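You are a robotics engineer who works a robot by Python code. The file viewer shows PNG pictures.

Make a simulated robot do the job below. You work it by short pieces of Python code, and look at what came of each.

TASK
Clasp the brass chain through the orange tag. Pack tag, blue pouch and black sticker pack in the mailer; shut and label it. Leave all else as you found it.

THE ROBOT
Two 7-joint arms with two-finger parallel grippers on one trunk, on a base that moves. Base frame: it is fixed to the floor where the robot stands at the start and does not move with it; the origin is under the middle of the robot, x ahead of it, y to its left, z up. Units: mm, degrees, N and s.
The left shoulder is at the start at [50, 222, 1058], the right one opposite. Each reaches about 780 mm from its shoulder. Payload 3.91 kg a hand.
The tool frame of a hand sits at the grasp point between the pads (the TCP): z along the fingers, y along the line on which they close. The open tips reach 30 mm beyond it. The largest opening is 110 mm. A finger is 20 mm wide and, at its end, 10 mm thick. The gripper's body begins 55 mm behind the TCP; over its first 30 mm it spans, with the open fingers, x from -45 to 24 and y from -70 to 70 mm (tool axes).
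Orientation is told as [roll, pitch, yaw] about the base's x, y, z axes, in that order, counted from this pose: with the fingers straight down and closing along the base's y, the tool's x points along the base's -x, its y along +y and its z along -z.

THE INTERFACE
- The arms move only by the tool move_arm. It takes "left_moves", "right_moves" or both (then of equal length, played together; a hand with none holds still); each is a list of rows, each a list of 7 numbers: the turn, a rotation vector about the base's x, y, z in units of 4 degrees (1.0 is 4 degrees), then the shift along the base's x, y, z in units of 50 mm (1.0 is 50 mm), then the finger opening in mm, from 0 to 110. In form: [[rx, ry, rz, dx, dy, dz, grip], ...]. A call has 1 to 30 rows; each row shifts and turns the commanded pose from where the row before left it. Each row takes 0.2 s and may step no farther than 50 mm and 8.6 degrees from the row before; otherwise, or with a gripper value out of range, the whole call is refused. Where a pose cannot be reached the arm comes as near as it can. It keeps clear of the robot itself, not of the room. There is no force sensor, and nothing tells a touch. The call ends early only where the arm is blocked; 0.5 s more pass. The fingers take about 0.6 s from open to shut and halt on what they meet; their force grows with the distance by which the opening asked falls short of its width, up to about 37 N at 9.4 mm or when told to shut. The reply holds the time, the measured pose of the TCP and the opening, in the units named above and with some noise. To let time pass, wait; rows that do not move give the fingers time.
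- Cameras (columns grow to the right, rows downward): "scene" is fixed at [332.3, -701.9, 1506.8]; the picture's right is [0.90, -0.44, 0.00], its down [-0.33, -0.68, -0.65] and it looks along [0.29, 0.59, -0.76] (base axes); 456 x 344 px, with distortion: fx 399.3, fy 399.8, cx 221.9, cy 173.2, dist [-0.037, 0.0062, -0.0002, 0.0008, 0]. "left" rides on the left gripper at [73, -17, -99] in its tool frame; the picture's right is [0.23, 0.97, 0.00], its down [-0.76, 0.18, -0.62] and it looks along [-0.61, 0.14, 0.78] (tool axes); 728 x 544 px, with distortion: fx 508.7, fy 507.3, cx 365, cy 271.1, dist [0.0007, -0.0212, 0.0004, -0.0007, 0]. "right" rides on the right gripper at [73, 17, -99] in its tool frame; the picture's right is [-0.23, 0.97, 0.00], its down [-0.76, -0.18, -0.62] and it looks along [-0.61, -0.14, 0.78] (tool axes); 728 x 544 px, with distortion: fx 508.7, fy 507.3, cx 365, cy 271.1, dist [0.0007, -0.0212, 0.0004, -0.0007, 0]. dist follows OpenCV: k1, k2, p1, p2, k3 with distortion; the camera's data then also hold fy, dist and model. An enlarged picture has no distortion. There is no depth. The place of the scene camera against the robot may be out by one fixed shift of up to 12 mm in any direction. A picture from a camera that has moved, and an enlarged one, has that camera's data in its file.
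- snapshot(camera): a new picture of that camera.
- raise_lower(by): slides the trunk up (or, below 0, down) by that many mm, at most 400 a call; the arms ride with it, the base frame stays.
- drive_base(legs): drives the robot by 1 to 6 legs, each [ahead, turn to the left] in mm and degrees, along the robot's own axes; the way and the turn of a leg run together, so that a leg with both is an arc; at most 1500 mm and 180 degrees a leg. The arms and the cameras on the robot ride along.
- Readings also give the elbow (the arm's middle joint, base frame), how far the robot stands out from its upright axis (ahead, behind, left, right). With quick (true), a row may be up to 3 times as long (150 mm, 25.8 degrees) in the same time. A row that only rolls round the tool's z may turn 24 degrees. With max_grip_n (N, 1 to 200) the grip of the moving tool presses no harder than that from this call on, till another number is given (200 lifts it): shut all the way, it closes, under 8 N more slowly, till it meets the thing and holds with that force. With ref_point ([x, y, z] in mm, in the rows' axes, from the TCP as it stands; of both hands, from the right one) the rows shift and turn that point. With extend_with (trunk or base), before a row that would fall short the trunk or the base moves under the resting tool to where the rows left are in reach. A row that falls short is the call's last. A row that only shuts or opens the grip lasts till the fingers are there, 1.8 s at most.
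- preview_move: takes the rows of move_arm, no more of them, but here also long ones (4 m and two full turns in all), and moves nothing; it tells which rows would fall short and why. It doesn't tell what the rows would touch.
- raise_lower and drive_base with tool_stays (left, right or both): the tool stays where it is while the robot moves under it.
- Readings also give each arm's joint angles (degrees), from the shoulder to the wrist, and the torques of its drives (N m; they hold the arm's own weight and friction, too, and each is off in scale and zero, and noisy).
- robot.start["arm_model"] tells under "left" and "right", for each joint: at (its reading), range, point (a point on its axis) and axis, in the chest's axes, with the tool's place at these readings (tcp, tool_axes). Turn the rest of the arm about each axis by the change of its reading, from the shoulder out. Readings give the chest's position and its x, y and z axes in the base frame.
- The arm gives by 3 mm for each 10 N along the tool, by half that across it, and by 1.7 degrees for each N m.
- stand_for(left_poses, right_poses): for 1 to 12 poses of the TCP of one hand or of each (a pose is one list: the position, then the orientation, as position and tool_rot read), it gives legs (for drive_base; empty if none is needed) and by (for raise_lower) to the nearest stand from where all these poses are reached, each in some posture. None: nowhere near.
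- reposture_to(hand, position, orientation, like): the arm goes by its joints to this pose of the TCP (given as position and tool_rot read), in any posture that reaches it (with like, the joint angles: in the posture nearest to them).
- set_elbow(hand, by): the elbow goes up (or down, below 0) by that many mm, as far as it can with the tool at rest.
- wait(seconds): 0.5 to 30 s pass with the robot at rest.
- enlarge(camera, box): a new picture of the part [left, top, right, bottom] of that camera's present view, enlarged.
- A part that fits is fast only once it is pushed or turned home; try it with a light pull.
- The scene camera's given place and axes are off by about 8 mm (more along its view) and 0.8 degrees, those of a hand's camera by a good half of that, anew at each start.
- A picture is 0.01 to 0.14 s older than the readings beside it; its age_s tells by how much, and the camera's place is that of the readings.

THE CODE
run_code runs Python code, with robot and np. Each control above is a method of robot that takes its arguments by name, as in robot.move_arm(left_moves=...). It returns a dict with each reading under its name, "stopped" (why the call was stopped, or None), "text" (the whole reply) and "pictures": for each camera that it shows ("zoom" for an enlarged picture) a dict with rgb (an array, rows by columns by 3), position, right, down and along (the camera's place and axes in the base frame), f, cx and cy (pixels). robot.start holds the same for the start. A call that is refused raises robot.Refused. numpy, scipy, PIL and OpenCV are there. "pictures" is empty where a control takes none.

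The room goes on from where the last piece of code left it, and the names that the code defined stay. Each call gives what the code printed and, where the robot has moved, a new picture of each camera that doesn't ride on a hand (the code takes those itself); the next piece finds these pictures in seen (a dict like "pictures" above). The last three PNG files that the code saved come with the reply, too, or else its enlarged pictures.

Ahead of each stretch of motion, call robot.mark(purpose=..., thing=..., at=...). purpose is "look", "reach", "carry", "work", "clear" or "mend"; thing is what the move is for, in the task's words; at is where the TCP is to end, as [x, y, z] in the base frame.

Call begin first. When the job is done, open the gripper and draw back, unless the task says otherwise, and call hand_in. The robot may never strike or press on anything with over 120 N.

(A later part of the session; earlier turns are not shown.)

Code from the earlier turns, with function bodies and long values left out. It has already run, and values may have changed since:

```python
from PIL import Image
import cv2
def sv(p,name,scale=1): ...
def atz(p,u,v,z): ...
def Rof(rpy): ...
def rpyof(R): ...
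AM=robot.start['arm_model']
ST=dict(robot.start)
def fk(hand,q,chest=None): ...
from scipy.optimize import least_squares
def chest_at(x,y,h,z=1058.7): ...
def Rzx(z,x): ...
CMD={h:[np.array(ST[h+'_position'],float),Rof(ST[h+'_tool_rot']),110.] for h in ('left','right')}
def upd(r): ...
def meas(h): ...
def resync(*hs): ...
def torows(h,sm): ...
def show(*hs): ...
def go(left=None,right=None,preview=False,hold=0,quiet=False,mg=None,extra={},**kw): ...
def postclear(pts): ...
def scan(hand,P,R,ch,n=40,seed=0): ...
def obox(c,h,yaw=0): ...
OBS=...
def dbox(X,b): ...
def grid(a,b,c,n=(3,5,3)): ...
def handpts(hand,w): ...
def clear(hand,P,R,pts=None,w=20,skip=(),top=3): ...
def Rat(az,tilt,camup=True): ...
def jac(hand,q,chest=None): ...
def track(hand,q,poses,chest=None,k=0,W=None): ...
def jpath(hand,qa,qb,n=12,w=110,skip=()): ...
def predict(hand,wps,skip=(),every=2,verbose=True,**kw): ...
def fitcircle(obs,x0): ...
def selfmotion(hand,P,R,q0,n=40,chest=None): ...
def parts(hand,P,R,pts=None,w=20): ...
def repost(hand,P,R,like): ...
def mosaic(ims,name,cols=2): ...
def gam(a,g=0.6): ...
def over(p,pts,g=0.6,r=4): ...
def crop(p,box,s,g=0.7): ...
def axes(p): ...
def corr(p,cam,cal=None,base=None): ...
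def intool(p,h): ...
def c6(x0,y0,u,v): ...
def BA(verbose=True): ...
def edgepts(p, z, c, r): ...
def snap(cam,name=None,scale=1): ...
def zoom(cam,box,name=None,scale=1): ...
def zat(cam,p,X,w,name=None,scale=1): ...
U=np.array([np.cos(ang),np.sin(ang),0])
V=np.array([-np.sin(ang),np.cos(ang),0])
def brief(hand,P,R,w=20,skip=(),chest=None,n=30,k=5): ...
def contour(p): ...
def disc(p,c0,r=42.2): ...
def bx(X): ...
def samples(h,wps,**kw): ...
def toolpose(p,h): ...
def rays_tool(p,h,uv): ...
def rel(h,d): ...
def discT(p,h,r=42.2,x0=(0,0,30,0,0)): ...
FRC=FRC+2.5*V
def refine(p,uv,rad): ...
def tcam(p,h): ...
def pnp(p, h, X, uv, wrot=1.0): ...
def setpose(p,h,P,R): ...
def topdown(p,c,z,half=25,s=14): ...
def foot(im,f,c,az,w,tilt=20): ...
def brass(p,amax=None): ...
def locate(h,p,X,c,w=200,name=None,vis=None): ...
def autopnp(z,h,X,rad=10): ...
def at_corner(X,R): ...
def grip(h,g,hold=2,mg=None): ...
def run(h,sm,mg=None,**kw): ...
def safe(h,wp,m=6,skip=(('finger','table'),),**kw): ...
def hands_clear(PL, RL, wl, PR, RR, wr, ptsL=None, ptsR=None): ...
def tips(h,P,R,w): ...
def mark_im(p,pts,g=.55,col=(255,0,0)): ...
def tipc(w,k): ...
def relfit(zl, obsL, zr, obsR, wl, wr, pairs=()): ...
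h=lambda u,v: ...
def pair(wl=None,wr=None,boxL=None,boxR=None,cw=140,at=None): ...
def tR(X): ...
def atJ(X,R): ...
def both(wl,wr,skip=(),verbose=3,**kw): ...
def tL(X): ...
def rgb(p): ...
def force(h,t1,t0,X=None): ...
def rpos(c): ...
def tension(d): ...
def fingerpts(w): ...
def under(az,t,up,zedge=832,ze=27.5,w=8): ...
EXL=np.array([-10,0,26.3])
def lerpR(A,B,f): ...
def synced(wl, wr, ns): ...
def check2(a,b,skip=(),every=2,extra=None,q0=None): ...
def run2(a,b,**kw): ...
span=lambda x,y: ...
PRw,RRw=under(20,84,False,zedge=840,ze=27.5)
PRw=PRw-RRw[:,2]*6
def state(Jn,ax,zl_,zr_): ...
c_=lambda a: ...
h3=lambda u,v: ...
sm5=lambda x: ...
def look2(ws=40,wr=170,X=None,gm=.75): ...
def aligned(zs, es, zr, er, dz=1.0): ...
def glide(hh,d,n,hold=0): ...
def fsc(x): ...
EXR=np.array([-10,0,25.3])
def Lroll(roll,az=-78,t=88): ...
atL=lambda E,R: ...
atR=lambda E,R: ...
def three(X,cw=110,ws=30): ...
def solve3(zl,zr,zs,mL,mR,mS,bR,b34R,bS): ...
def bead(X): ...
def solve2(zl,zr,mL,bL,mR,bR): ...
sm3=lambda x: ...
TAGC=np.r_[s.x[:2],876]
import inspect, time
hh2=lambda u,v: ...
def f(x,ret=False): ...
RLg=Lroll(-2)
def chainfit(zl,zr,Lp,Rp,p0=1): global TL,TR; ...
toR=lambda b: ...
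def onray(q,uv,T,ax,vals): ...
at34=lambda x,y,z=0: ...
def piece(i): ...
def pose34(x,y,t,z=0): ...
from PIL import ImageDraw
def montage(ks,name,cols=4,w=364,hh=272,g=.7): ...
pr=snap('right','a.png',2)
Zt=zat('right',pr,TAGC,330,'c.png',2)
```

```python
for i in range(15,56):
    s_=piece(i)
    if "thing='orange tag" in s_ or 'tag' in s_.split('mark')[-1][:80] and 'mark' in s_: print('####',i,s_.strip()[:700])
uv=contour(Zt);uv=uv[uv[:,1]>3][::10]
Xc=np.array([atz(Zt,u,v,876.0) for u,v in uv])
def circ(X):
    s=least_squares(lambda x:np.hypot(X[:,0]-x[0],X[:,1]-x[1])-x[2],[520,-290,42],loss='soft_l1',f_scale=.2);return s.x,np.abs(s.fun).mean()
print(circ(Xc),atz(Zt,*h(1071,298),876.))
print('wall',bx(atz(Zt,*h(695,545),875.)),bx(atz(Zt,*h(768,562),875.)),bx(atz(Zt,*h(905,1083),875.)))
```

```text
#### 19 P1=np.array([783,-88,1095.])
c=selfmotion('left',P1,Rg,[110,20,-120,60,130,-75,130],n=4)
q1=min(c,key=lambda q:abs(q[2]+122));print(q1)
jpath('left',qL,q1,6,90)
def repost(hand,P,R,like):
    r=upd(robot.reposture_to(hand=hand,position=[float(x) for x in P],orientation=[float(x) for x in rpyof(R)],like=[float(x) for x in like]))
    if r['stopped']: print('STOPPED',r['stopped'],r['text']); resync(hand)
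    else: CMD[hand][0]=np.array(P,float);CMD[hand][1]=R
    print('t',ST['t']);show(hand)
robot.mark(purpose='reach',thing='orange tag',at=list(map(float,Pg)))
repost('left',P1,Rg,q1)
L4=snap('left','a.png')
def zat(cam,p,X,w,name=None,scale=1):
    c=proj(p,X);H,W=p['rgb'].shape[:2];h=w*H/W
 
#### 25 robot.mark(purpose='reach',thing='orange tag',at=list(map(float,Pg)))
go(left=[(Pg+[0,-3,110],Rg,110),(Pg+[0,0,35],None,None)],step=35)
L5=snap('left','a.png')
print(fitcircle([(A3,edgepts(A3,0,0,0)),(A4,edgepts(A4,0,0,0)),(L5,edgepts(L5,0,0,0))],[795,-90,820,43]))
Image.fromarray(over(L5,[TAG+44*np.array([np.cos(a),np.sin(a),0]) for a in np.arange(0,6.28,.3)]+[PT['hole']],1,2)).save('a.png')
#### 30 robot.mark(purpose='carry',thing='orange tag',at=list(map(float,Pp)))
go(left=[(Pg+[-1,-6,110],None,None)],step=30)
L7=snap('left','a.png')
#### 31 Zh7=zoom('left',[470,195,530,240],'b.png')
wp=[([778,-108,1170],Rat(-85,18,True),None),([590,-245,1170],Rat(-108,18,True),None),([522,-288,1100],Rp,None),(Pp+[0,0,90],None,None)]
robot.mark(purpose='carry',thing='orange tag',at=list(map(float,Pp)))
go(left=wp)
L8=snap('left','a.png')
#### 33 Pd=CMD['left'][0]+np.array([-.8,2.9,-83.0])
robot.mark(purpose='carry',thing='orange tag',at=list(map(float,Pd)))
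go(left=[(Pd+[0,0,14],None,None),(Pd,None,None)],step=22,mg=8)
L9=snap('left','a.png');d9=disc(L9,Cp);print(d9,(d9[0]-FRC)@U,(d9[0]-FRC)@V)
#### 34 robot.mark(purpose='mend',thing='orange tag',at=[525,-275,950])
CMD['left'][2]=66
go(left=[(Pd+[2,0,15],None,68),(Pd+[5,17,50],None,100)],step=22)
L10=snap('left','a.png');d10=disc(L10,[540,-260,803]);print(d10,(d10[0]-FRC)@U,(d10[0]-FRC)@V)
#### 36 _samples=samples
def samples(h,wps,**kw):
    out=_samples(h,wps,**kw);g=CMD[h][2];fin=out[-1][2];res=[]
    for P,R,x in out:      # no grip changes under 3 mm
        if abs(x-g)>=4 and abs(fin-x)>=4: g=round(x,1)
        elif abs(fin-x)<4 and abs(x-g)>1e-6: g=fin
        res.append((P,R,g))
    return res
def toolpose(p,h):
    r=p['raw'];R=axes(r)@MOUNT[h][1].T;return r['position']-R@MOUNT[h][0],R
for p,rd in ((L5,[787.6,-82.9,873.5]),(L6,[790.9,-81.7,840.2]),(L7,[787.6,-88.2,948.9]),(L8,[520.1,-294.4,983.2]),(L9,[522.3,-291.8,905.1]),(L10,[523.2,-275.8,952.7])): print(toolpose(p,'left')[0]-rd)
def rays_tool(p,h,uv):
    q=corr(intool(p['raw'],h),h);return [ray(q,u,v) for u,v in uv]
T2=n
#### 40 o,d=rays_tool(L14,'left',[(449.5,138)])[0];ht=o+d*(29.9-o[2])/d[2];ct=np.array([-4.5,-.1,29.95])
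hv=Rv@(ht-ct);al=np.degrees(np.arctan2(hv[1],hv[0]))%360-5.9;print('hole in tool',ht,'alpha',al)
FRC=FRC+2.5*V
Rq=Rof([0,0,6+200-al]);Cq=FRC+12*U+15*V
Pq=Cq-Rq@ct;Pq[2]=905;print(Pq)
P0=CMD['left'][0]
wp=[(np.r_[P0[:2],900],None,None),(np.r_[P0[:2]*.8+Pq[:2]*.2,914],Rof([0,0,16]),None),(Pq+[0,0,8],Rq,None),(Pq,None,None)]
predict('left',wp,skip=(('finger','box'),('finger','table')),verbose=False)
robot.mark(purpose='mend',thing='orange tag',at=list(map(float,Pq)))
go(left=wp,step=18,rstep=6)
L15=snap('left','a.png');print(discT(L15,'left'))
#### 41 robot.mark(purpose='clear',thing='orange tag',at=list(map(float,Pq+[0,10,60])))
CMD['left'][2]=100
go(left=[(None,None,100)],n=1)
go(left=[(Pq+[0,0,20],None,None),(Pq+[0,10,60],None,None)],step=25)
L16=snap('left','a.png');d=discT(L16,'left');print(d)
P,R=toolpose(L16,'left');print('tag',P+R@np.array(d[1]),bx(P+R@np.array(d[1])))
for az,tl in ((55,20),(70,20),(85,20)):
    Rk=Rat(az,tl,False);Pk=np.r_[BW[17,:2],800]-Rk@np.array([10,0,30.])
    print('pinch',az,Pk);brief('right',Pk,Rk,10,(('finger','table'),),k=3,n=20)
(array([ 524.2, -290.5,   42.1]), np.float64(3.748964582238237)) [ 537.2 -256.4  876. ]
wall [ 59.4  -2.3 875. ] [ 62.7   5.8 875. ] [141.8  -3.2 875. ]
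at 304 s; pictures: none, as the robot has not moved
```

```python
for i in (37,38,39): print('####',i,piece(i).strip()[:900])
def tagrim(p,z=876.):
    a=p['rgb'].astype(float);m=((a[...,0]-a[...,2])>0.45*a[...,0])&(a[...,0]>50)&(a[...,1]<0.68*a[...,0])
    m=cv2.morphologyEx(m.astype(np.uint8),cv2.MORPH_OPEN,np.ones((5,5)))
    cs,_=cv2.findContours(m,cv2.RETR_EXTERNAL,cv2.CHAIN_APPROX_NONE);pts=np.vstack([c[:,0] for c in cs if cv2.contourArea(c)>400])
    uv=cv2.convexHull(pts)[:,0].astype(float);H,W=m.shape
    uv=uv[(uv[:,0]>3)&(uv[:,1]>3)&(uv[:,0]<W-4)&(uv[:,1]<H-4)]
    X=np.array([atz(p,u,v,z) for u,v in uv]);return circ(X)
print(tagrim(Zt),tagrim(pr))
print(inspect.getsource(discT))
```

```text
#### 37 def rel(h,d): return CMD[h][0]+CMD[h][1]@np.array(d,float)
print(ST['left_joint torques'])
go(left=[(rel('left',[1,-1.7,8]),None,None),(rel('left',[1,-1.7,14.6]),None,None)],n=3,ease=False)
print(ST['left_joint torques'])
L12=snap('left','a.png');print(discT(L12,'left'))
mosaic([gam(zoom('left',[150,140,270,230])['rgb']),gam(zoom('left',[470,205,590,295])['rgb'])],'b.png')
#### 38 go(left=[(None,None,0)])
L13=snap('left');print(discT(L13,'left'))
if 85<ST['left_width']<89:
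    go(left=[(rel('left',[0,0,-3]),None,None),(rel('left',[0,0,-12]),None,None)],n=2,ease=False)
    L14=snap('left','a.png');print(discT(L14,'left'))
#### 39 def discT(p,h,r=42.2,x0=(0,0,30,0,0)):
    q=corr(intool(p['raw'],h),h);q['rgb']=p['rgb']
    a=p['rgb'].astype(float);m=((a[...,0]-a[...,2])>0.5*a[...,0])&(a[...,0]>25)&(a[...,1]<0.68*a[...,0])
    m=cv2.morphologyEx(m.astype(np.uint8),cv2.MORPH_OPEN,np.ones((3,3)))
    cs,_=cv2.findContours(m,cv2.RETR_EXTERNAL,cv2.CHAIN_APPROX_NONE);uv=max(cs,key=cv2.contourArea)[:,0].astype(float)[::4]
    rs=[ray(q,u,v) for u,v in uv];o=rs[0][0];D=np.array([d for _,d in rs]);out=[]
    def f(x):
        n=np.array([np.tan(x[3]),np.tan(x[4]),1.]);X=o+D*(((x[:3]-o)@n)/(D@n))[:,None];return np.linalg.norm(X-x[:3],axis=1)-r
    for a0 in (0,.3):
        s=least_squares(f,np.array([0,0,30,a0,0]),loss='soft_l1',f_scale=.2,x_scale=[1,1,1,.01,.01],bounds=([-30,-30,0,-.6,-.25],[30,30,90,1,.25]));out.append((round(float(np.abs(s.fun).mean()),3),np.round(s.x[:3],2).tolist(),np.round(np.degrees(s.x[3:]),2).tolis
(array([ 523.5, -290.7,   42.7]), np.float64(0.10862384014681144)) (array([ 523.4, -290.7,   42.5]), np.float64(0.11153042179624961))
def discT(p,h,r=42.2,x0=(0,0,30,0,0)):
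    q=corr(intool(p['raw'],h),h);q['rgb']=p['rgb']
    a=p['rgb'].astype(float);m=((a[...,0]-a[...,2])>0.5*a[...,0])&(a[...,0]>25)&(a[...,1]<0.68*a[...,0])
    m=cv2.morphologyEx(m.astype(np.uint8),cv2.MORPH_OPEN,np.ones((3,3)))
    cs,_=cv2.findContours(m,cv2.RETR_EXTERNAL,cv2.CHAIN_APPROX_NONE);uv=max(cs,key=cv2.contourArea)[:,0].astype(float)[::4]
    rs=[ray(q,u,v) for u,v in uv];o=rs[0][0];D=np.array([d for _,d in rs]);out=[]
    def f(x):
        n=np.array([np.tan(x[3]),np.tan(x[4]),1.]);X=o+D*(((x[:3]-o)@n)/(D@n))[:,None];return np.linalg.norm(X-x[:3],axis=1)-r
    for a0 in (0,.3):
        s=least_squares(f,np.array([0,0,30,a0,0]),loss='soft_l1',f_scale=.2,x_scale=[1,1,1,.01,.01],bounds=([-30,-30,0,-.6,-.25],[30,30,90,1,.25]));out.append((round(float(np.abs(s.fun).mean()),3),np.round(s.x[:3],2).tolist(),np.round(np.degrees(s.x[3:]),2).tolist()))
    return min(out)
at 304 s; pictures: none, as the robot has not moved
```

```python
TAGC=np.array([523.5,-290.7,876.]);OBS['tag']=obox([523.5,-290.7,875.5],[44,44,1.5],0)
span=lambda x,y:round(float(np.linalg.norm(x[0]+x[1]@EXL-y[0]-y[1]@EXR)),1)
RLt=Rat(-78,87,True)
EL0=CMD['left'][0]+CMD['left'][1]@EXL;print(EL0)
wl=[(atL([505,-178,990],RLg),RLg,0),(atL([503,-162,994],RLt),RLt,0),(atL([503,-160,995],RLt),RLt,0)]
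wr=[(np.array([528,-206,1035.]),Rat(10,0,False),0),(np.array([520,-209,1008.]),Rat(6,0,False),0),(np.array([515,-208,980.]),Rat(3,0,False),0)]
a1,b1=synced(wl,wr,(3,2,3))
qa,qb=check2(a1,b1,extra=span,every=1)
Rg0=Rat(-4,0,False);Rg1=Rat(123,0,False)
Pg0=np.r_[TAGC[:2],900.5]
Cn=FRC+16*U+16.5*V;print(Cn)
Pg1=np.r_[Cn[:2],900.5]
sm=[(np.array([517,-225,975.]),Rat(1,0,False),12),(np.array([520,-260,960.]),Rat(-2,0,False),70),(Pg0+[0,0,30],Rg0,104),(Pg0,Rg0,104)]+[(Pg0+[0,0,9],lerpR(Rg0,Rg1,f),88) for f in np.linspace(0,1,9)]+[(Pg1,Rg1,104),(Pg1+[0,0,30],Rg1,104)]
print();qa,qb=check2([a1[-1]]*len(sm),sm,skip=(('finger','box'),('finger','tag')),every=1,q0=(qa,qb))
```

```text
[ 509.3 -204.4  984.3]
0 [ 31.  42. -51. 106. 132. -35.  97.] [ 91.  15. -84.  89.  91. -96.  67.] (66, 'body', 'box') (58, 'body', 'lid') (1.3, 'ltipB', 'rtipA') miss 0.0 40.9
1 [ 31.  44. -50. 106. 133. -36.  96.] [ 91.  15. -84.  90.  91. -96.  68.] (68, 'body', 'box') (60, 'body', 'lid') (2.9, 'ltipB', 'rtipA') miss 0.0 41.4
2 [ 30.  45. -48. 107. 134. -38.  96.] [ 91.  16. -84.  91.  91. -96.  69.] (71, 'body', 'box') (62, 'body', 'lid') (13.1, 'ltipB', 'rfing') miss 0.0 44.3
3 [ 30.  47. -48. 107. 135. -38.  97.] [ 89.  17. -85.  92.  90. -95.  72.] (74, 'body', 'box') (65, 'body', 'lid') (16.0, 'ltipB', 'rfing') miss 0.0 47.3
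4 [ 30.  48. -47. 108. 135. -39.  98.] [ 88.  17. -86.  94.  88. -93.  75.] (71, 'fore', 'post') (70, 'body', 'lid') (22.4, 'ltipA', 'rfing') miss 0.0 53.6
5 [ 30.  48. -47. 108. 136. -39.  98.] [ 87.  17. -87.  94.  87. -92.  76.] (70, 'fore', 'post') (71, 'body', 'lid') (23.5, 'ltipA', 'rfing') miss 0.0 58.1
6 [ 30.  48. -47. 108. 136. -39.  98.] [ 86.  17. -88.  94.  86. -91.  78.] (69, 'fore', 'post') (73, 'body', 'lid') (22.7, 'rbody', 'lfing') miss 0.0 63.2
7 [ 30.  48. -47. 108. 136. -39.  98.] [ 86.  17. -88.  95.  86. -91.  79.] (69, 'fore', 'post') (73, 'body', 'lid') (17.7, 'rbody', 'lfing') miss 0.0 66.0
[ 520.3 -293.7  875. ]

0 [ 30.  48. -47. 108. 136. -39.  98.] [ 85.  20. -88.  97.  85. -90.  80.] (69, 'fore', 'post') (72, 'body', 'lid') (14.6, 'rbody', 'ltipA') miss 0.0 
1 [ 30.  48. -47. 108. 136. -39.  98.] [ 84.  27. -89. 100.  84. -89.  80.] (69, 'fore', 'post') (72, 'body', 'lid') (22.9, 'ltipA', 'rbody') miss 0.0 
2 [ 30.  48. -47. 108. 136. -39.  98.] [ 81.  32. -91. 102.  81. -86.  79.] (69, 'fore', 'post') (71, 'body', 'lid') (53.5, 'ltipA', 'rbody') miss 0.0 
3 [ 30.  48. -47. 108. 136. -39.  98.] [ 78.  31. -93. 100.  78. -83.  78.] (69, 'fore', 'post') (68, 'finger', 'pack') (55.3, 'ltipA', 'rbody') miss 0.0 
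4 [ 30.  48. -47. 108. 136. -39.  98.] [ 79.  31. -92. 101.  79. -84.  79.] (69, 'fore', 'post') (71, 'body', 'lid') (54.4, 'rbody', 'ltipA') miss 0.0 
5 [ 30.  48. -47. 108. 136. -39.  98.] [ 79.  31. -93. 101.  79. -83.  63.] (69, 'fore', 'post') (72, 'body', 'wings') (58.3, 'rbody', 'ltipA') miss 0.0 
6 [ 30.  48. -47. 108. 136. -39.  98.] [ 80.  31. -94. 101.  80. -82.  47.] (69, 'fore', 'post') (65, 'body', 'wings') (49.2, 'ltipB', 'rbody') miss 0.0 
7 [ 30.  48. -47. 108. 136. -39.  98.] [ 81.  31. -95. 101.  80. -82.  31.] (69, 'fore', 'post') (54, 'body', 'wings') (45.2, 'ltipA', 'rbody') miss 0.0 
8 [ 30.  48. -47. 108. 136. -39.  98.] [ 81.  31. -96. 101.  81. -81.  15.] (69, 'fore', 'post') (50, 'body', 'lid') (50.9, 'rbody', 'ltipA') miss 0.0 
9 [ 30.  48. -47. 108. 136. -39.  98.] [ 82.  31. -96. 101.  81. -81.  -0.] (69, 'fore', 'post') (51, 'body', 'lid') (63.0, 'ltipA', 'rback') miss 0.0 
10 [ 30.  48. -47. 108. 136. -39.  98.] [ 82.  31. -97. 101.  81. -80. -16.] (69, 'fore', 'post') (59, 'body', 'lid') (66.4, 'ltipA', 'rback') miss 0.0 
11 [ 30.  48. -47. 108. 136. -39.  98.] [ 83.  31. -98. 101.  82. -80. -32.] (69, 'fore', 'post') (59, 'body', 'lid') (67.3, 'ltipB', 'rback') miss 0.0 
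12 [ 30.  48. -47. 108. 136. -39.  98.] [ 83.  31. -99. 101.  82. -79. -48.] (69, 'fore', 'post') (59, 'body', 'lid') (63.2, 'ltipA', 'rback') miss 0.0 
13 [ 30.  48. -47. 108. 136. -39.  98.] [ 83.  31. -99. 101.  81. -78. -47.] (69, 'fore', 'post') (63, 'body', 'lid') (65.4, 'ltipA', 'rback') miss 0.0 
14 [ 30.  48. -47. 108. 136. -39.  98.] [ 86.  32. -97. 103.  84. -81. -47.] (69, 'fore', 'post') (63, 'body', 'lid') (65.4, 'ltipA', 'rback') miss 0.0
at 304 s; pictures: none, as the robot has not moved
```

```python
wr=[(np.array([532,-205,1036.]),Rat(10,0,False),0),(np.array([522,-209,1008.]),Rat(6,0,False),0),(np.array([515,-208,980.]),Rat(3,0,False),0)]
a1,b1=synced(wl,wr,(3,2,3))
robot.mark(purpose='mend',thing='brass chain',at=[515.,-208.,980.])
run2(a1,b1,max_grip_n=200)
robot.mark(purpose='mend',thing='orange tag',at=[float(x) for x in Pg0+[0,0,24]])
Pq_,Rq_=CMD['right'][:2]
run('right',[(Pq_,Rq_,14),(Pq_+[0,-5,1],Rq_,14),(np.array([517,-232,978.]),Rat(1,0,False),30),(np.array([520,-262,966.]),Rat(-2,0,False),70),(np.array([523,-284,945.]),Rg0,104),(Pg0+[0,0,24],Rg0,104)])
pr=snap('right','a.png',2);pl=snap('left','b.png',1)
print(discT(pr,'right',x0=(0,0,50,0,0)),tagrim(pr))
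```

```text
t 306.1
left p [ 498.9 -134.6 1004.2] err [ 1.3  0.2 -2.2] rerr [-0.   0.   0.1] w 0.0 q [29.6, 48.2, -46.7, 107.6, 135.5, -39.2, 98.1] elb [224.6, 219.2, 1013.2]
right p [ 515.1 -208.2  981.1] err [ 0.1 -0.2  1.1] rerr [0.3 0.  0.2] w 0.0 q [85.2, 17.5, -87.3, 95.1, 85.6, -91.4, 78.7] elb [452.6, -491.8, 1163.4]
t 308.0
right p [ 523.1 -291.4  925.2] err [-0.4 -0.7  0.7] rerr [0.1 0.1 0.2] w 104.1 q [79.9, 31.8, -91.0, 101.7, 80.4, -85.7, 78.6] elb [428.8, -564.0, 1142.2]
(0.096, [1.39, 1.77, 49.68], [-0.07, -1.7]) (array([ 524. , -289.9,   42.6]), np.float64(0.20800470038164248))
at 309 s; pictures: scene, a.png, b.png
```

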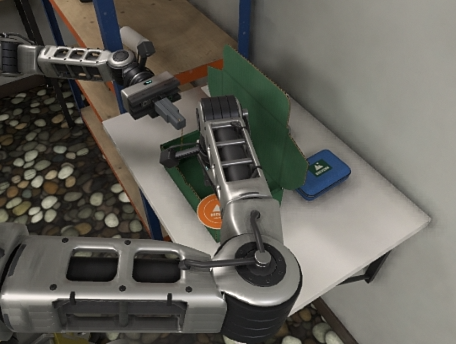

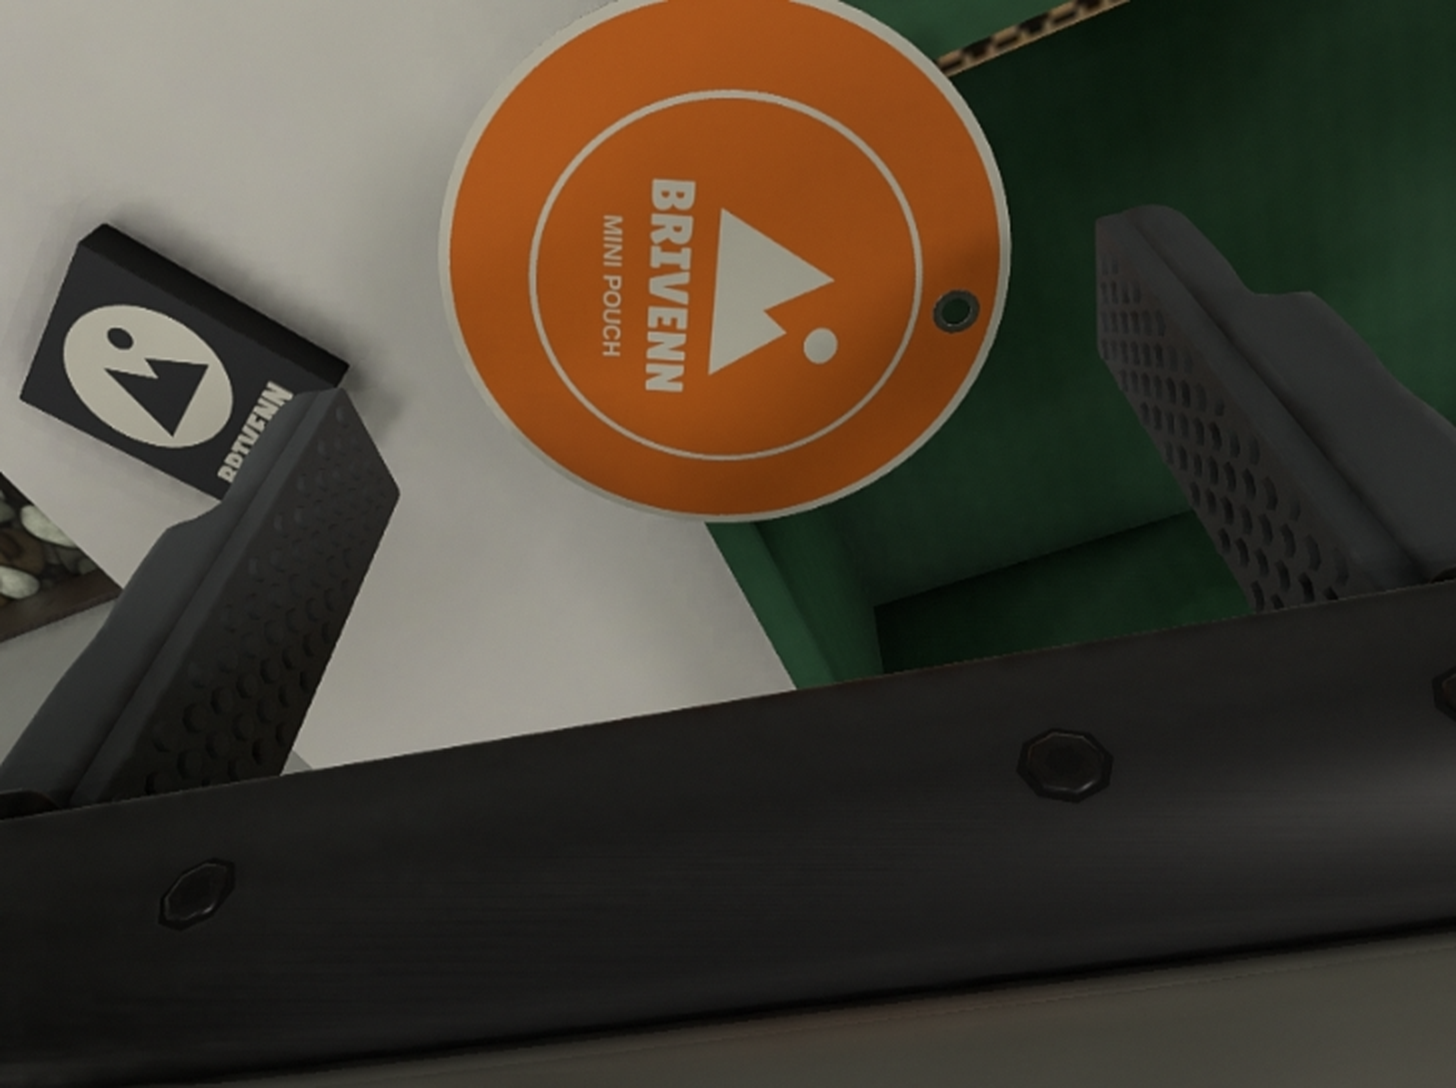

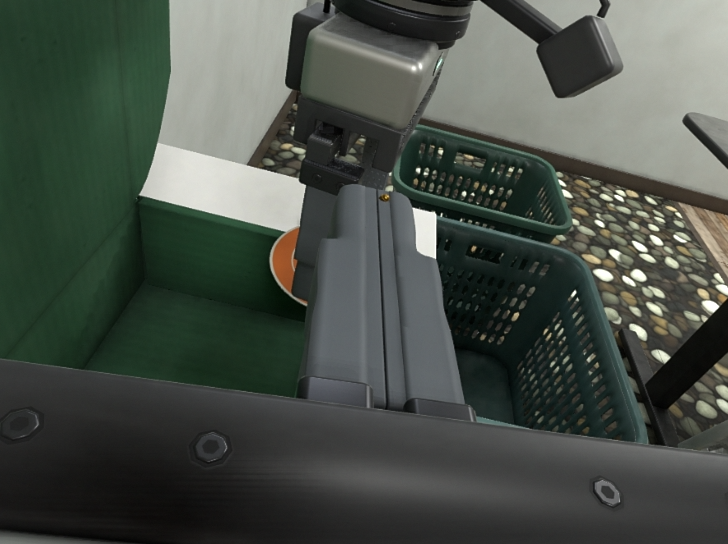

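```python
Pg0=rel('right',[1.4,1.8,24.7]);P0=CMD['right'][0].copy()
robot.mark(purpose='mend',thing='orange tag',at=[float(x) for x in Pg0])
run('right',[(P0+(Pg0-P0)*np.array([min(1,2*f),min(1,2*f),f]),Rg0,104) for f in (.3,.7,1)]+[(Pg0,Rg0,104),(Pg0,Rg0,0)],mg=8)
pr=snap('right','a.png',1)
print(discT(pr,'right'),tagrim(pr))
```

```text
t 311.4
right p [ 521.5 -288.7  900.2] err [-0.7  0.1  0.4] rerr [0.  0.  0.2] w 86.8 q [77.1, 31.0, -92.3, 100.5, 77.5, -83.4, 78.7] elb [428.1, -559.8, 1130.2]
(0.065, [-0.62, -0.21, 23.55], [-0.18, -1.59]) (array([ 524.3, -290.1,   42.7]), np.float64(0.22226707768497087))
at 312 s; pictures: scene, a.png
```

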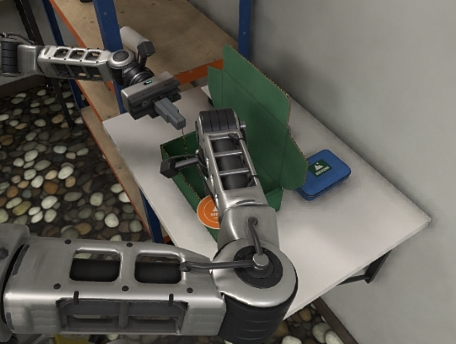

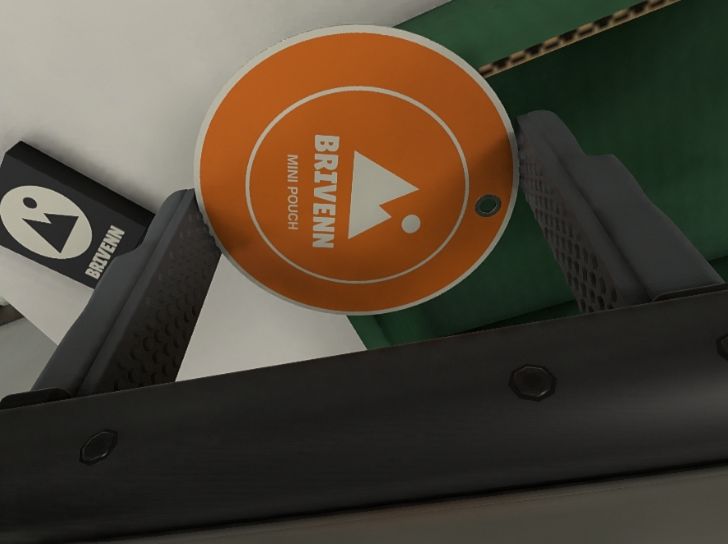

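```python
Pg1=Pg0-3.5*U-3*V
sm=[(Pg0+[0,0,4],Rg0,0),(Pg0+[0,0,10.5],lerpR(Rg0,Rg1,.02),0)]
fs=[.09,.2,.35,.52,.69,.83,.93]
sm+=[(Pg0+[0,0,10.5],lerpR(Rg0,Rg1,f),0) for f in fs]
sm+=[((Pg0+Pg1)/2+[0,0,9],lerpR(Rg0,Rg1,.985),0),(Pg1+[0,0,4],Rg1,0),(Pg1+[0,0,.3],Rg1,0)]
robot.mark(purpose='mend',thing='orange tag',at=[float(x) for x in Pg1])
run('right',sm)
pr=snap('right','a.png',2)
print(discT(pr,'right'),tagrim(pr))
```

```text
t 314.5
right p [ 518.3 -291.8  901.4] err [-0.8  0.4  1.3] rerr [ 0.1  0.1 -0.1] w 86.8 q [82.3, 31.7, -98.3, 102.0, 81.0, -79.3, -47.0] elb [432.1, -562.7, 1148.0]
(0.07, [-0.62, -0.24, 23.62], [-0.25, -1.54]) (array([ 518.9, -291.5,   43.3]), np.float64(0.2466344829647317))
at 314 s; pictures: scene, a.png
```

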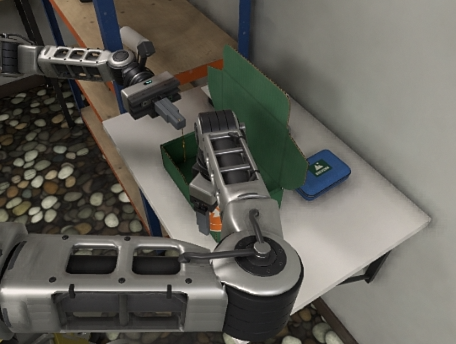

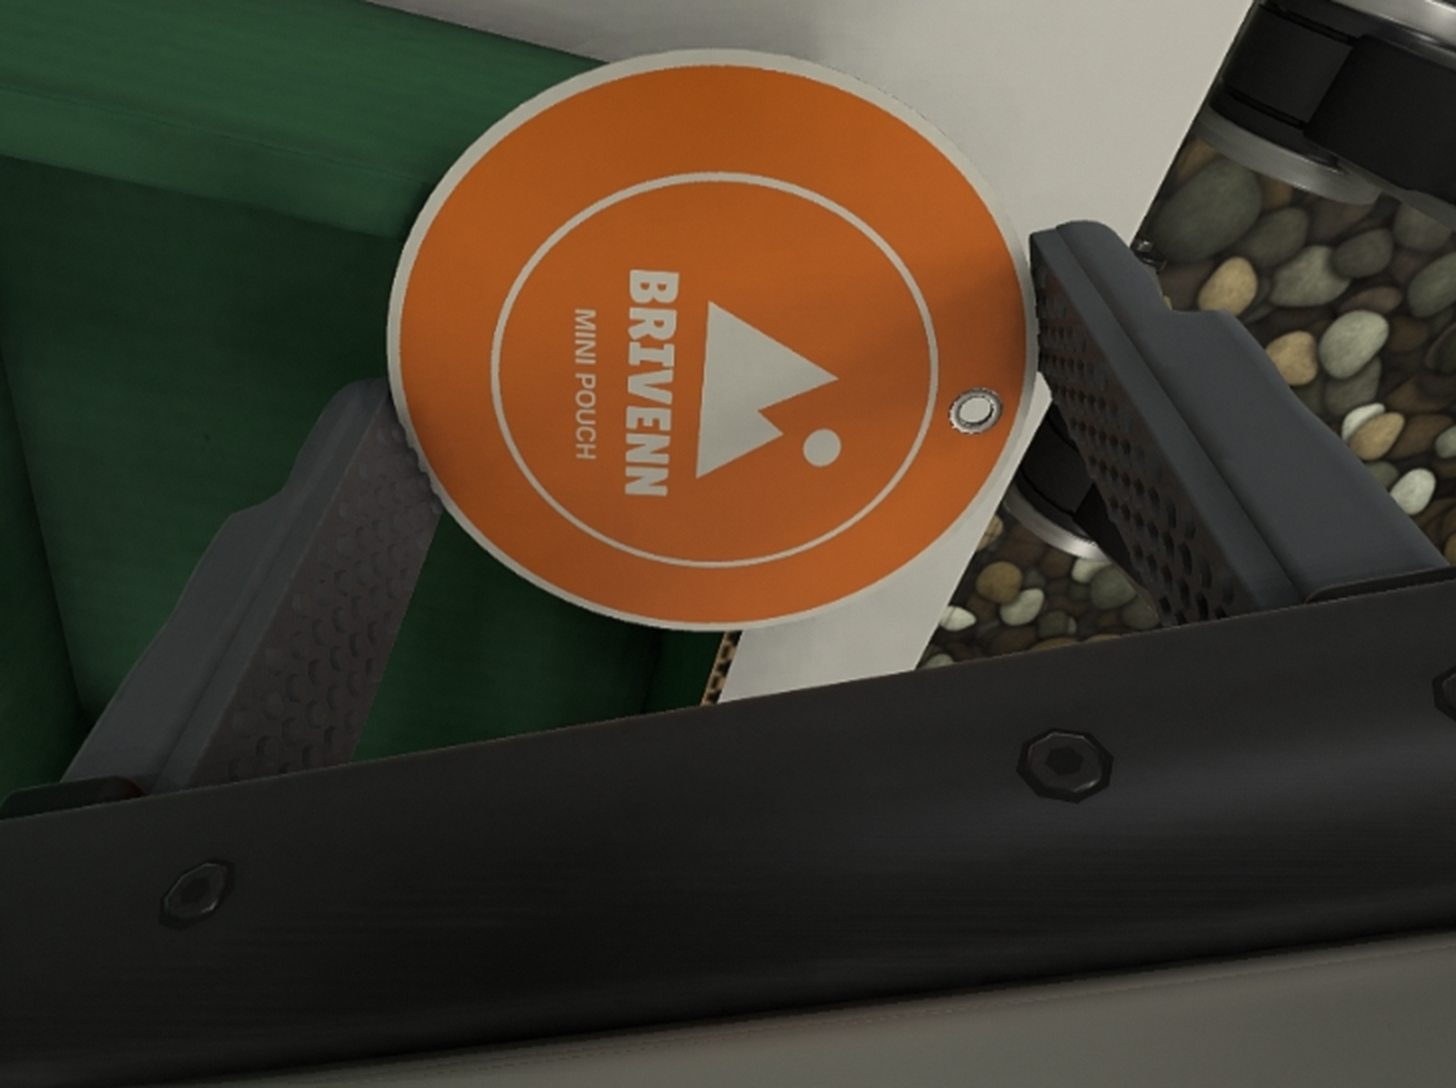

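```python
T_=toolpose(pr,'right');ztag=(T_[0]+T_[1]@[-.62,-.24,23.6]);print('tag',ztag,bx(ztag))
for uv in ((400,237),(0,155),(435,190),(0,88),(733,637),(712,700)): print(uv,bx(atz(pr,*h(*uv),ztag[2]-1)))
Hn=atz(pr,*h(975,411),ztag[2]);print('hole',Hn,bx(Hn))
HOLE=np.r_[Hn[:2],876.];TAGC=np.r_[ztag[:2],876.];OBS['tag']=obox([TAGC[0],TAGC[1],875.5],[44,44,1.5],0)
print(PRw,np.round(RRw,2))
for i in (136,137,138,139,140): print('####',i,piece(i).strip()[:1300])
```

```text
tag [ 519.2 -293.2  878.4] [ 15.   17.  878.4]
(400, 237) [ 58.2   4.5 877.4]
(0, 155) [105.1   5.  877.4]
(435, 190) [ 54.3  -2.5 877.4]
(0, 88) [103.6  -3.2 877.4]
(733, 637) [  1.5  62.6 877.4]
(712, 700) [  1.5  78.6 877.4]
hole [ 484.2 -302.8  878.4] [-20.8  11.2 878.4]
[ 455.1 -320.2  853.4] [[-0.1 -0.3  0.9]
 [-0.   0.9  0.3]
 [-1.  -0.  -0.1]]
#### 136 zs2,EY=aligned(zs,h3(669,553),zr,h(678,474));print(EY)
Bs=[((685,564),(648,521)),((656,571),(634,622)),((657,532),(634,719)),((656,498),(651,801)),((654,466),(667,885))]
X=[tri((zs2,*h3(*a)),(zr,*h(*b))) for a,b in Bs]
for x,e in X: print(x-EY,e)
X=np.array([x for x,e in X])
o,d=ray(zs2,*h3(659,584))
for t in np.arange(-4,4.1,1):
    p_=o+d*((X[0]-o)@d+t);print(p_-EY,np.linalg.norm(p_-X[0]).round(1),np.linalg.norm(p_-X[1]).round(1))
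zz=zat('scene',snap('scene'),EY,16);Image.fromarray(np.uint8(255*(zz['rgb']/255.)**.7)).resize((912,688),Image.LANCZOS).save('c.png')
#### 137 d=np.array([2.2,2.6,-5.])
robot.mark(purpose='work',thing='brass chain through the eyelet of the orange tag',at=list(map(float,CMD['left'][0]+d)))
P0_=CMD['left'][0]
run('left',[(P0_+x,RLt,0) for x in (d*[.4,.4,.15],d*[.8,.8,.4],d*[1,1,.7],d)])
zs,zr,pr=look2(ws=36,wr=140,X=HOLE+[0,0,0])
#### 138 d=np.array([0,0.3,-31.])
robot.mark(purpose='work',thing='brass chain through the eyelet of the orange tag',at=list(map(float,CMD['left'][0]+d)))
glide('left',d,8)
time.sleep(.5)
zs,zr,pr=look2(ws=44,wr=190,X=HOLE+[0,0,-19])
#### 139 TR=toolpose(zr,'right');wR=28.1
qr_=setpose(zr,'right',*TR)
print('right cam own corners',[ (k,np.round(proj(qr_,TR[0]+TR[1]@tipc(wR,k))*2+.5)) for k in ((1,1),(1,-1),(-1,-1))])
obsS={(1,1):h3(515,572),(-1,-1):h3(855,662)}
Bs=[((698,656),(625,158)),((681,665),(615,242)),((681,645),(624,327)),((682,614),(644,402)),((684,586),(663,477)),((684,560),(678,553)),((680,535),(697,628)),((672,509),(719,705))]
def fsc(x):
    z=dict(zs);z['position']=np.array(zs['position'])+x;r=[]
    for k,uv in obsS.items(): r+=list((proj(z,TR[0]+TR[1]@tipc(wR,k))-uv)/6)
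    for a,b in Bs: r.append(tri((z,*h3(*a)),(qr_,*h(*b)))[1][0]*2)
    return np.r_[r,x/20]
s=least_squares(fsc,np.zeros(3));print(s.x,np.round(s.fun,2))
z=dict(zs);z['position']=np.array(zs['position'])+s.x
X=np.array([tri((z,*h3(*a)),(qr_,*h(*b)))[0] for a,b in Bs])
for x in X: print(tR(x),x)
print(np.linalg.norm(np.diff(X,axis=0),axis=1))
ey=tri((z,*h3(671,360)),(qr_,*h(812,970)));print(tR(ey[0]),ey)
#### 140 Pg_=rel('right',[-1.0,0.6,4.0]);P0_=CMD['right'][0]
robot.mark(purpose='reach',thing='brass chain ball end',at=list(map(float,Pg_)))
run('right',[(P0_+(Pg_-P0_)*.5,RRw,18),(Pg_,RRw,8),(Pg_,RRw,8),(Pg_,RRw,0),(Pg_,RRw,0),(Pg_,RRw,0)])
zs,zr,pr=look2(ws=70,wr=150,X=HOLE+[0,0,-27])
at 314 s; pictures: none, as the robot has not moved
```

```python
RRw=Rat(20,84,False);PRw=np.array([455.1,-320.2,853.4])+np.r_[(HOLE-np.array([485.4,-309.2,0]))[:2],0]
print(PRw,under(20,84,False,zedge=840)[0])
wp=[(Pg1+[0,0,18],Rg1,104),(np.array([490,-305,940.]),Rat(95,8,False),90),(np.array([450,-322,935.]),Rat(55,30,False),60),(np.array([425,-330,895.]),Rat(27,62,False),28),(np.array([425,-326,860.]),RRw,28),(PRw,RRw,28)]
CMD['right'][2]=104
smr=samples('right',wp,step=40,rstep=8)
CMD['right'][2]=0
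qs=track('right',np.array(ST['right_joint angles']),smr)
for q,(P,R,g) in zip(qs,smr): print(np.round(q),np.round(P),np.round(fk('right',q)[2][3]),g,clear('right',P,R,fk('right',q)[2],g,(),1),round(np.linalg.norm(fk('right',q)[0]-P),1))
print(robot.preview_move(right_moves=torows('right',smr))['text'])
for q in selfmotion('right',PRw,RRw,qs[-1])[::3]: print(np.round(q),np.round(fk('right',q)[2][3]))
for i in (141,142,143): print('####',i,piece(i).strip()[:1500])
```

```text
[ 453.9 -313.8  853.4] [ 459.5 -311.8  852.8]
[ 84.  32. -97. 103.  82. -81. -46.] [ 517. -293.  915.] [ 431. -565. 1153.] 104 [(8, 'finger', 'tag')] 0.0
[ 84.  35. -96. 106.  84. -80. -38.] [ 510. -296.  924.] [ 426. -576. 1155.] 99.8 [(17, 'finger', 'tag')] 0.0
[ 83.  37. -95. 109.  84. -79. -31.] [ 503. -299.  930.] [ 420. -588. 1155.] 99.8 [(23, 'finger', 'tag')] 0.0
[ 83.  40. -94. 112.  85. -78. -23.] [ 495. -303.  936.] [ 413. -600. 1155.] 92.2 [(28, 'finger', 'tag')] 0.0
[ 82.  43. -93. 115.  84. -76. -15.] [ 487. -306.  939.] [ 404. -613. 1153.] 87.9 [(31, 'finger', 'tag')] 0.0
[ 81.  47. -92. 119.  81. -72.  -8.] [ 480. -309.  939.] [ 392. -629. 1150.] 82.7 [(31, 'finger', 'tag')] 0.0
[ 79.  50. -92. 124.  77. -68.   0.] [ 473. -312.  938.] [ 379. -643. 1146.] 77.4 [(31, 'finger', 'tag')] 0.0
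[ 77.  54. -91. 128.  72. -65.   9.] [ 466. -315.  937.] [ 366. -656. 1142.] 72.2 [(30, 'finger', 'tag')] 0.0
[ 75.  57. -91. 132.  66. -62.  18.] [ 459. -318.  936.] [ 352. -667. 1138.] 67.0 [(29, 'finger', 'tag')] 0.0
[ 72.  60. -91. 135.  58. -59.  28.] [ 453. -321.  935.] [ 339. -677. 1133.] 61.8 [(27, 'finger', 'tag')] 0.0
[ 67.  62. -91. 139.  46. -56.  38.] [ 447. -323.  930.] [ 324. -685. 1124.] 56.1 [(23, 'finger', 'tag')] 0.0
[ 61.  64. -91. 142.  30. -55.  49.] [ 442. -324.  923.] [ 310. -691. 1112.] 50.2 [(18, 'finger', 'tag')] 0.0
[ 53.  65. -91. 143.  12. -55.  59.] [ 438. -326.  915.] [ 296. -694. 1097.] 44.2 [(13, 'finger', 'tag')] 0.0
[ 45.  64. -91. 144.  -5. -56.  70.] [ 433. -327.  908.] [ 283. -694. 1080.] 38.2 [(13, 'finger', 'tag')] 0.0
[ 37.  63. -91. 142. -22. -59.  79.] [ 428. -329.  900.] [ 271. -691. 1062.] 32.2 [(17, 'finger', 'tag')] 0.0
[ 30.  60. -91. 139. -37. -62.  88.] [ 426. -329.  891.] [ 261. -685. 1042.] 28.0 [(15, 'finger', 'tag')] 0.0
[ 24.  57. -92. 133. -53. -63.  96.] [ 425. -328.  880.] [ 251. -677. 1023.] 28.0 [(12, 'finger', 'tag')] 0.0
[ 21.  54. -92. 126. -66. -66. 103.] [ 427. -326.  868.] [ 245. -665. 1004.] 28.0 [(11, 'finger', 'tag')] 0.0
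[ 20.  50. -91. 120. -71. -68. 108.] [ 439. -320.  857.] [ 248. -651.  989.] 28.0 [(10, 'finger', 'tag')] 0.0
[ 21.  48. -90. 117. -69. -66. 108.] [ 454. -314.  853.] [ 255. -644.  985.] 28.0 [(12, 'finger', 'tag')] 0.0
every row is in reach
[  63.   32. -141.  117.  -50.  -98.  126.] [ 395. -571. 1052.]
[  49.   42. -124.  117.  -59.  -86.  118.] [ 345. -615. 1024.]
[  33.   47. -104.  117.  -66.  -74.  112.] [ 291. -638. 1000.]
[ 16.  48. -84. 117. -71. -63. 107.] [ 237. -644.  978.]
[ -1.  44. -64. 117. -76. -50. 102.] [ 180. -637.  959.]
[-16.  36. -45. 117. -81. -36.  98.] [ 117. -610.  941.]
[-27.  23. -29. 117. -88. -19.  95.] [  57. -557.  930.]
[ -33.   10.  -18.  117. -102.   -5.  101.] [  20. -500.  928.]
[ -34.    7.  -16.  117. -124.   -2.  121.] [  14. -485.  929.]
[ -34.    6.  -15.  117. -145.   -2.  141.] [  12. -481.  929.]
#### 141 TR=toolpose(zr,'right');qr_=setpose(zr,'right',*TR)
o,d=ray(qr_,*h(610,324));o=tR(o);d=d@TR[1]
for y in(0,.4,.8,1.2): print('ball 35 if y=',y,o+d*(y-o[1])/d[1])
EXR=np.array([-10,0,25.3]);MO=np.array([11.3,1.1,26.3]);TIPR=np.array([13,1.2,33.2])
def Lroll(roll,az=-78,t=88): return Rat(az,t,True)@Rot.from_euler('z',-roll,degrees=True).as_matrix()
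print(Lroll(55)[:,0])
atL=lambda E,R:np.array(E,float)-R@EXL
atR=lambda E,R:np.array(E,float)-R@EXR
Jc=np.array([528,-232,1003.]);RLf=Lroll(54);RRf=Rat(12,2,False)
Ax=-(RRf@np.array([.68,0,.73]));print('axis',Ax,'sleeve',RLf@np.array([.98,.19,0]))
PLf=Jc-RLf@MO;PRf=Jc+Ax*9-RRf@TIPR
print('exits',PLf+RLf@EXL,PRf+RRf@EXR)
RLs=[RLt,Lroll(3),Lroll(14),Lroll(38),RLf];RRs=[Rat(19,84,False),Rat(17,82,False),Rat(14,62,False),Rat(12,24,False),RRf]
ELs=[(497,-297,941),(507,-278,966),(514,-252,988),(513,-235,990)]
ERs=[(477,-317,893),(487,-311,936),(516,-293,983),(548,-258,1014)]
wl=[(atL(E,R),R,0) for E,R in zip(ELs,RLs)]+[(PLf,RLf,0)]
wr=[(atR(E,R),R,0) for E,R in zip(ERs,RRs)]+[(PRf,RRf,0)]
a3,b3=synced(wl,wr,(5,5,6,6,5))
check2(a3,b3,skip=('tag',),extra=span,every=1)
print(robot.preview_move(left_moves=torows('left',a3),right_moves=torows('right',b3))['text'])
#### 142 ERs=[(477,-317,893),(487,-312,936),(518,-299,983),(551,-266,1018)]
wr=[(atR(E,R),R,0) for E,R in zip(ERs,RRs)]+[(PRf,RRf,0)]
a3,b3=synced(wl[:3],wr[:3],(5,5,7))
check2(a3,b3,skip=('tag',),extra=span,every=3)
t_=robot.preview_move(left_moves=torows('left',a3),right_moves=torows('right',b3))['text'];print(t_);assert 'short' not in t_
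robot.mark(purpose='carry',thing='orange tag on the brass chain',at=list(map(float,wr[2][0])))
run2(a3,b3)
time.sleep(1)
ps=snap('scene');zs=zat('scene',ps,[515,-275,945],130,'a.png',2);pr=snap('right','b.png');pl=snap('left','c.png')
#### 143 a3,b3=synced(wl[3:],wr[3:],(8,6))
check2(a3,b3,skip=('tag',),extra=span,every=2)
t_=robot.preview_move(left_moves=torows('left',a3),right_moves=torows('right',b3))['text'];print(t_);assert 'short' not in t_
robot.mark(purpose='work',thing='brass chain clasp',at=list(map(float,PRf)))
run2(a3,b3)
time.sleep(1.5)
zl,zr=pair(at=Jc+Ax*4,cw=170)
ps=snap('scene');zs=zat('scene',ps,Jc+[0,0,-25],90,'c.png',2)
at 314 s; pictures: scene
```

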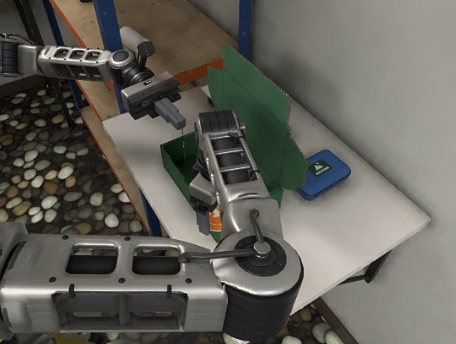

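```python
wp=[(Pg1+[0,0,18],Rg1,104),(np.array([498,-322,936.]),Rat(95,6,False),90),(np.array([472,-362,922.]),Rat(55,26,False),50),(np.array([445,-364,882.]),Rat(27,60,False),28),(np.array([432,-333,857.]),RRw,28),(PRw,RRw,28)]
CMD['right'][2]=104
smr=samples('right',wp,step=40,rstep=8)
CMD['right'][2]=0
smr=[(Pg1+[0,0,.3],Rg1,104),(Pg1+[0,0,1],Rg1,104)]+smr
N=27;b2=smr+[smr[-1]]*(N-len(smr))
PL0=CMD['left'][0];PLt=atL([HOLE[0]-6,HOLE[1]-5,985.],RLt)
a2=[]
for i in range(1,N+1):
    f=sm5((i-10)/(N-10));g=sm5((i-16)/(N-16));P_=PL0+(PLt-PL0)*f;P_[2]=PL0[2]+(PLt[2]-PL0[2])*g;a2.append((P_,RLt,0))
check2(a2,b2,every=1)
print(robot.preview_move(left_moves=torows('left',a2),right_moves=torows('right',b2))['text'])
```

```text
0 [ 30.  49. -47. 108. 135. -39.  99.] [ 82.  32. -98. 102.  81. -79. -47.] (69, 'fore', 'post') (-5, 'finger', 'box') (63.7, 'ltipA', 'rback') miss 0.0 
1 [ 30.  49. -47. 108. 135. -39.  99.] [ 82.  32. -98. 102.  81. -79. -47.] (69, 'fore', 'post') (-4, 'finger', 'box') (63.7, 'ltipA', 'rback') miss 0.0 
2 [ 30.  49. -47. 108. 135. -39.  99.] [ 84.  32. -97. 103.  82. -81. -46.] (69, 'fore', 'post') (7, 'finger', 'tag') (65.6, 'ltipA', 'rback') miss 0.0 
3 [ 30.  49. -47. 108. 135. -39.  99.] [ 84.  35. -96. 106.  83. -80. -39.] (69, 'fore', 'post') (16, 'finger', 'tag') (75.7, 'ltipA', 'rback') miss 0.0 
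4 [ 30.  49. -47. 108. 135. -39.  99.] [ 84.  38. -95. 109.  84. -80. -31.] (69, 'fore', 'post') (21, 'finger', 'tag') (87.4, 'ltipA', 'rback') miss 0.0 
5 [ 30.  49. -47. 108. 135. -39.  99.] [ 83.  41. -94. 111.  84. -79. -24.] (69, 'fore', 'post') (25, 'finger', 'tag') (99.9, 'ltipA', 'rback') miss 0.0 
6 [ 30.  49. -47. 108. 135. -39.  99.] [ 83.  45. -94. 114.  83. -77. -17.] (69, 'fore', 'post') (27, 'finger', 'tag') (112.2, 'ltipA', 'rback') miss 0.0 
7 [ 30.  49. -47. 108. 135. -39.  99.] [ 81.  49. -93. 118.  81. -73. -11.] (69, 'fore', 'post') (25, 'finger', 'tag') (124.3, 'ltipA', 'rback') miss 0.0 
8 [ 30.  49. -47. 108. 135. -39.  99.] [ 79.  53. -93. 121.  78. -69.  -4.] (69, 'fore', 'post') (26, 'finger', 'tag') (135.0, 'ltipA', 'rback') miss 0.0 
9 [ 30.  49. -47. 108. 135. -39.  99.] [ 77.  57. -92. 125.  74. -65.   3.] (69, 'fore', 'post') (26, 'finger', 'tag') (145.3, 'ltipA', 'rback') miss 0.0 
10 [ 30.  49. -47. 108. 135. -39.  99.] [ 75.  61. -92. 128.  70. -61.  11.] (69, 'fore', 'post') (27, 'finger', 'tag') (153.6, 'ltipA', 'rbody') miss 0.0 
11 [ 30.  48. -47. 109. 135. -39.  99.] [ 73.  65. -92. 131.  64. -57.  19.] (70, 'fore', 'post') (24, 'finger', 'tag') (155.0, 'rbody', 'ltipA') miss 0.0 
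12 [ 30.  48. -48. 109. 135. -38.  99.] [ 68.  68. -92. 134.  52. -52.  29.] (72, 'fore', 'post') (20, 'finger', 'tag') (156.2, 'ltipA', 'rbody') miss 0.0 
13 [ 31.  48. -49. 109. 134. -37. 100.] [ 62.  70. -93. 137.  36. -48.  42.] (76, 'fore', 'post') (16, 'finger', 'tag') (154.2, 'ltipA', 'rbody') miss 0.0 
14 [ 32.  47. -50. 110. 132. -35. 101.] [ 54.  71. -92. 139.  17. -46.  55.] (78, 'body', 'box') (12, 'finger', 'tag') (150.1, 'ltipA', 'rbody') miss 0.0 
15 [ 33.  46. -52. 110. 130. -33. 103.] [ 45.  71. -91. 139.  -2. -47.  69.] (78, 'body', 'box') (10, 'finger', 'tag') (144.7, 'ltipA', 'rbody') miss 0.0 
16 [ 34.  44. -54. 111. 128. -31. 105.] [ 37.  69. -89. 139. -20. -50.  82.] (78, 'body', 'box') (8, 'finger', 'tag') (138.5, 'ltipA', 'rbody') miss 0.0 
17 [ 35.  43. -57. 112. 126. -28. 107.] [ 30.  66. -89. 136. -37. -54.  92.] (77, 'body', 'box') (10, 'finger', 'tag') (132.7, 'ltipA', 'rbody') miss 0.0 
18 [ 37.  41. -59. 112. 123. -25. 109.] [ 24.  61. -89. 131. -52. -58.  99.] (76, 'body', 'box') (13, 'finger', 'tag') (129.8, 'lfing', 'rbody') miss 0.0 
19 [ 38.  39. -62. 112. 121. -23. 111.] [ 20.  56. -90. 125. -65. -63. 106.] (75, 'body', 'box') (10, 'finger', 'tag') (113.9, 'lbody', 'rbody') miss 0.0 
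20 [ 40.  37. -65. 112. 119. -20. 113.] [ 19.  50. -89. 119. -72. -66. 109.] (73, 'body', 'box') (11, 'finger', 'tag') (92.9, 'lbody', 'rbody') miss 0.0 
21 [ 41.  36. -67. 111. 117. -18. 114.] [ 20.  48. -89. 117. -70. -65. 108.] (72, 'body', 'box') (12, 'finger', 'tag') (73.2, 'lbody', 'rbody') miss 0.0 
22 [ 42.  35. -69. 111. 116. -16. 116.] [ 20.  48. -89. 117. -70. -65. 108.] (71, 'body', 'box') (12, 'finger', 'tag') (65.7, 'lbody', 'rbody') miss 0.0 
23 [ 43.  34. -71. 111. 115. -15. 117.] [ 20.  48. -89. 117. -70. -65. 108.] (69, 'body', 'box') (12, 'finger', 'tag') (60.7, 'lbody', 'rbody') miss 0.0 
24 [ 43.  33. -72. 110. 114. -14. 117.] [ 20.  48. -89. 117. -70. -65. 108.] (69, 'body', 'box') (12, 'finger', 'tag') (57.9, 'lbody', 'rbody') miss 0.0 
25 [ 44.  33. -72. 110. 114. -14. 118.] [ 20.  48. -89. 117. -70. -65. 108.] (68, 'body', 'box') (12, 'finger', 'tag') (56.8, 'lbody', 'rbody') miss 0.0 
26 [ 44.  33. -72. 110. 114. -14. 118.] [ 20.  48. -89. 117. -70. -65. 108.] (68, 'body', 'box') (12, 'finger', 'tag') (56.6, 'lbody', 'rbody') miss 0.0 
every row is in reach
at 314 s; pictures: scene
```

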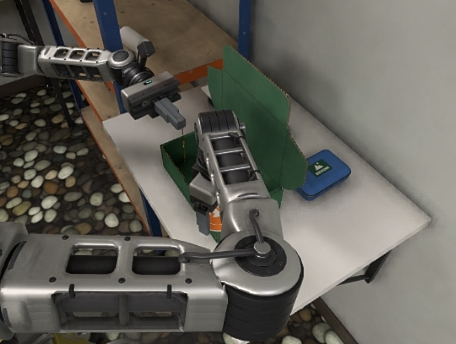

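```python
robot.mark(purpose='mend',thing='brass chain through the eyelet of the orange tag',at=[float(x) for x in PLt])
run2(a2,b2,max_grip_n=200)
time.sleep(2.0)
zs,zr,pr=look2();sv(pr,'c.png',1)
```

```text
t 320.4
left p [ 474.5 -280.9  996.4] err [1.7 1.7 0. ] rerr [-0.1 -0.   0.1] w 0.0 q [43.3, 32.9, -71.5, 110.0, 114.9, -14.4, 116.2] elb [298.9, 159.2, 1000.6]
right p [ 453.6 -314.4  855.6] err [-0.3 -0.6  2.2] rerr [-0.  -0.1  0.2] w 27.8 q [20.4, 48.1, -89.1, 117.7, -69.7, -65.3, 108.0] elb [251.1, -645.9, 986.7]
at 322 s; pictures: scene, a.png, b.png, c.png
```

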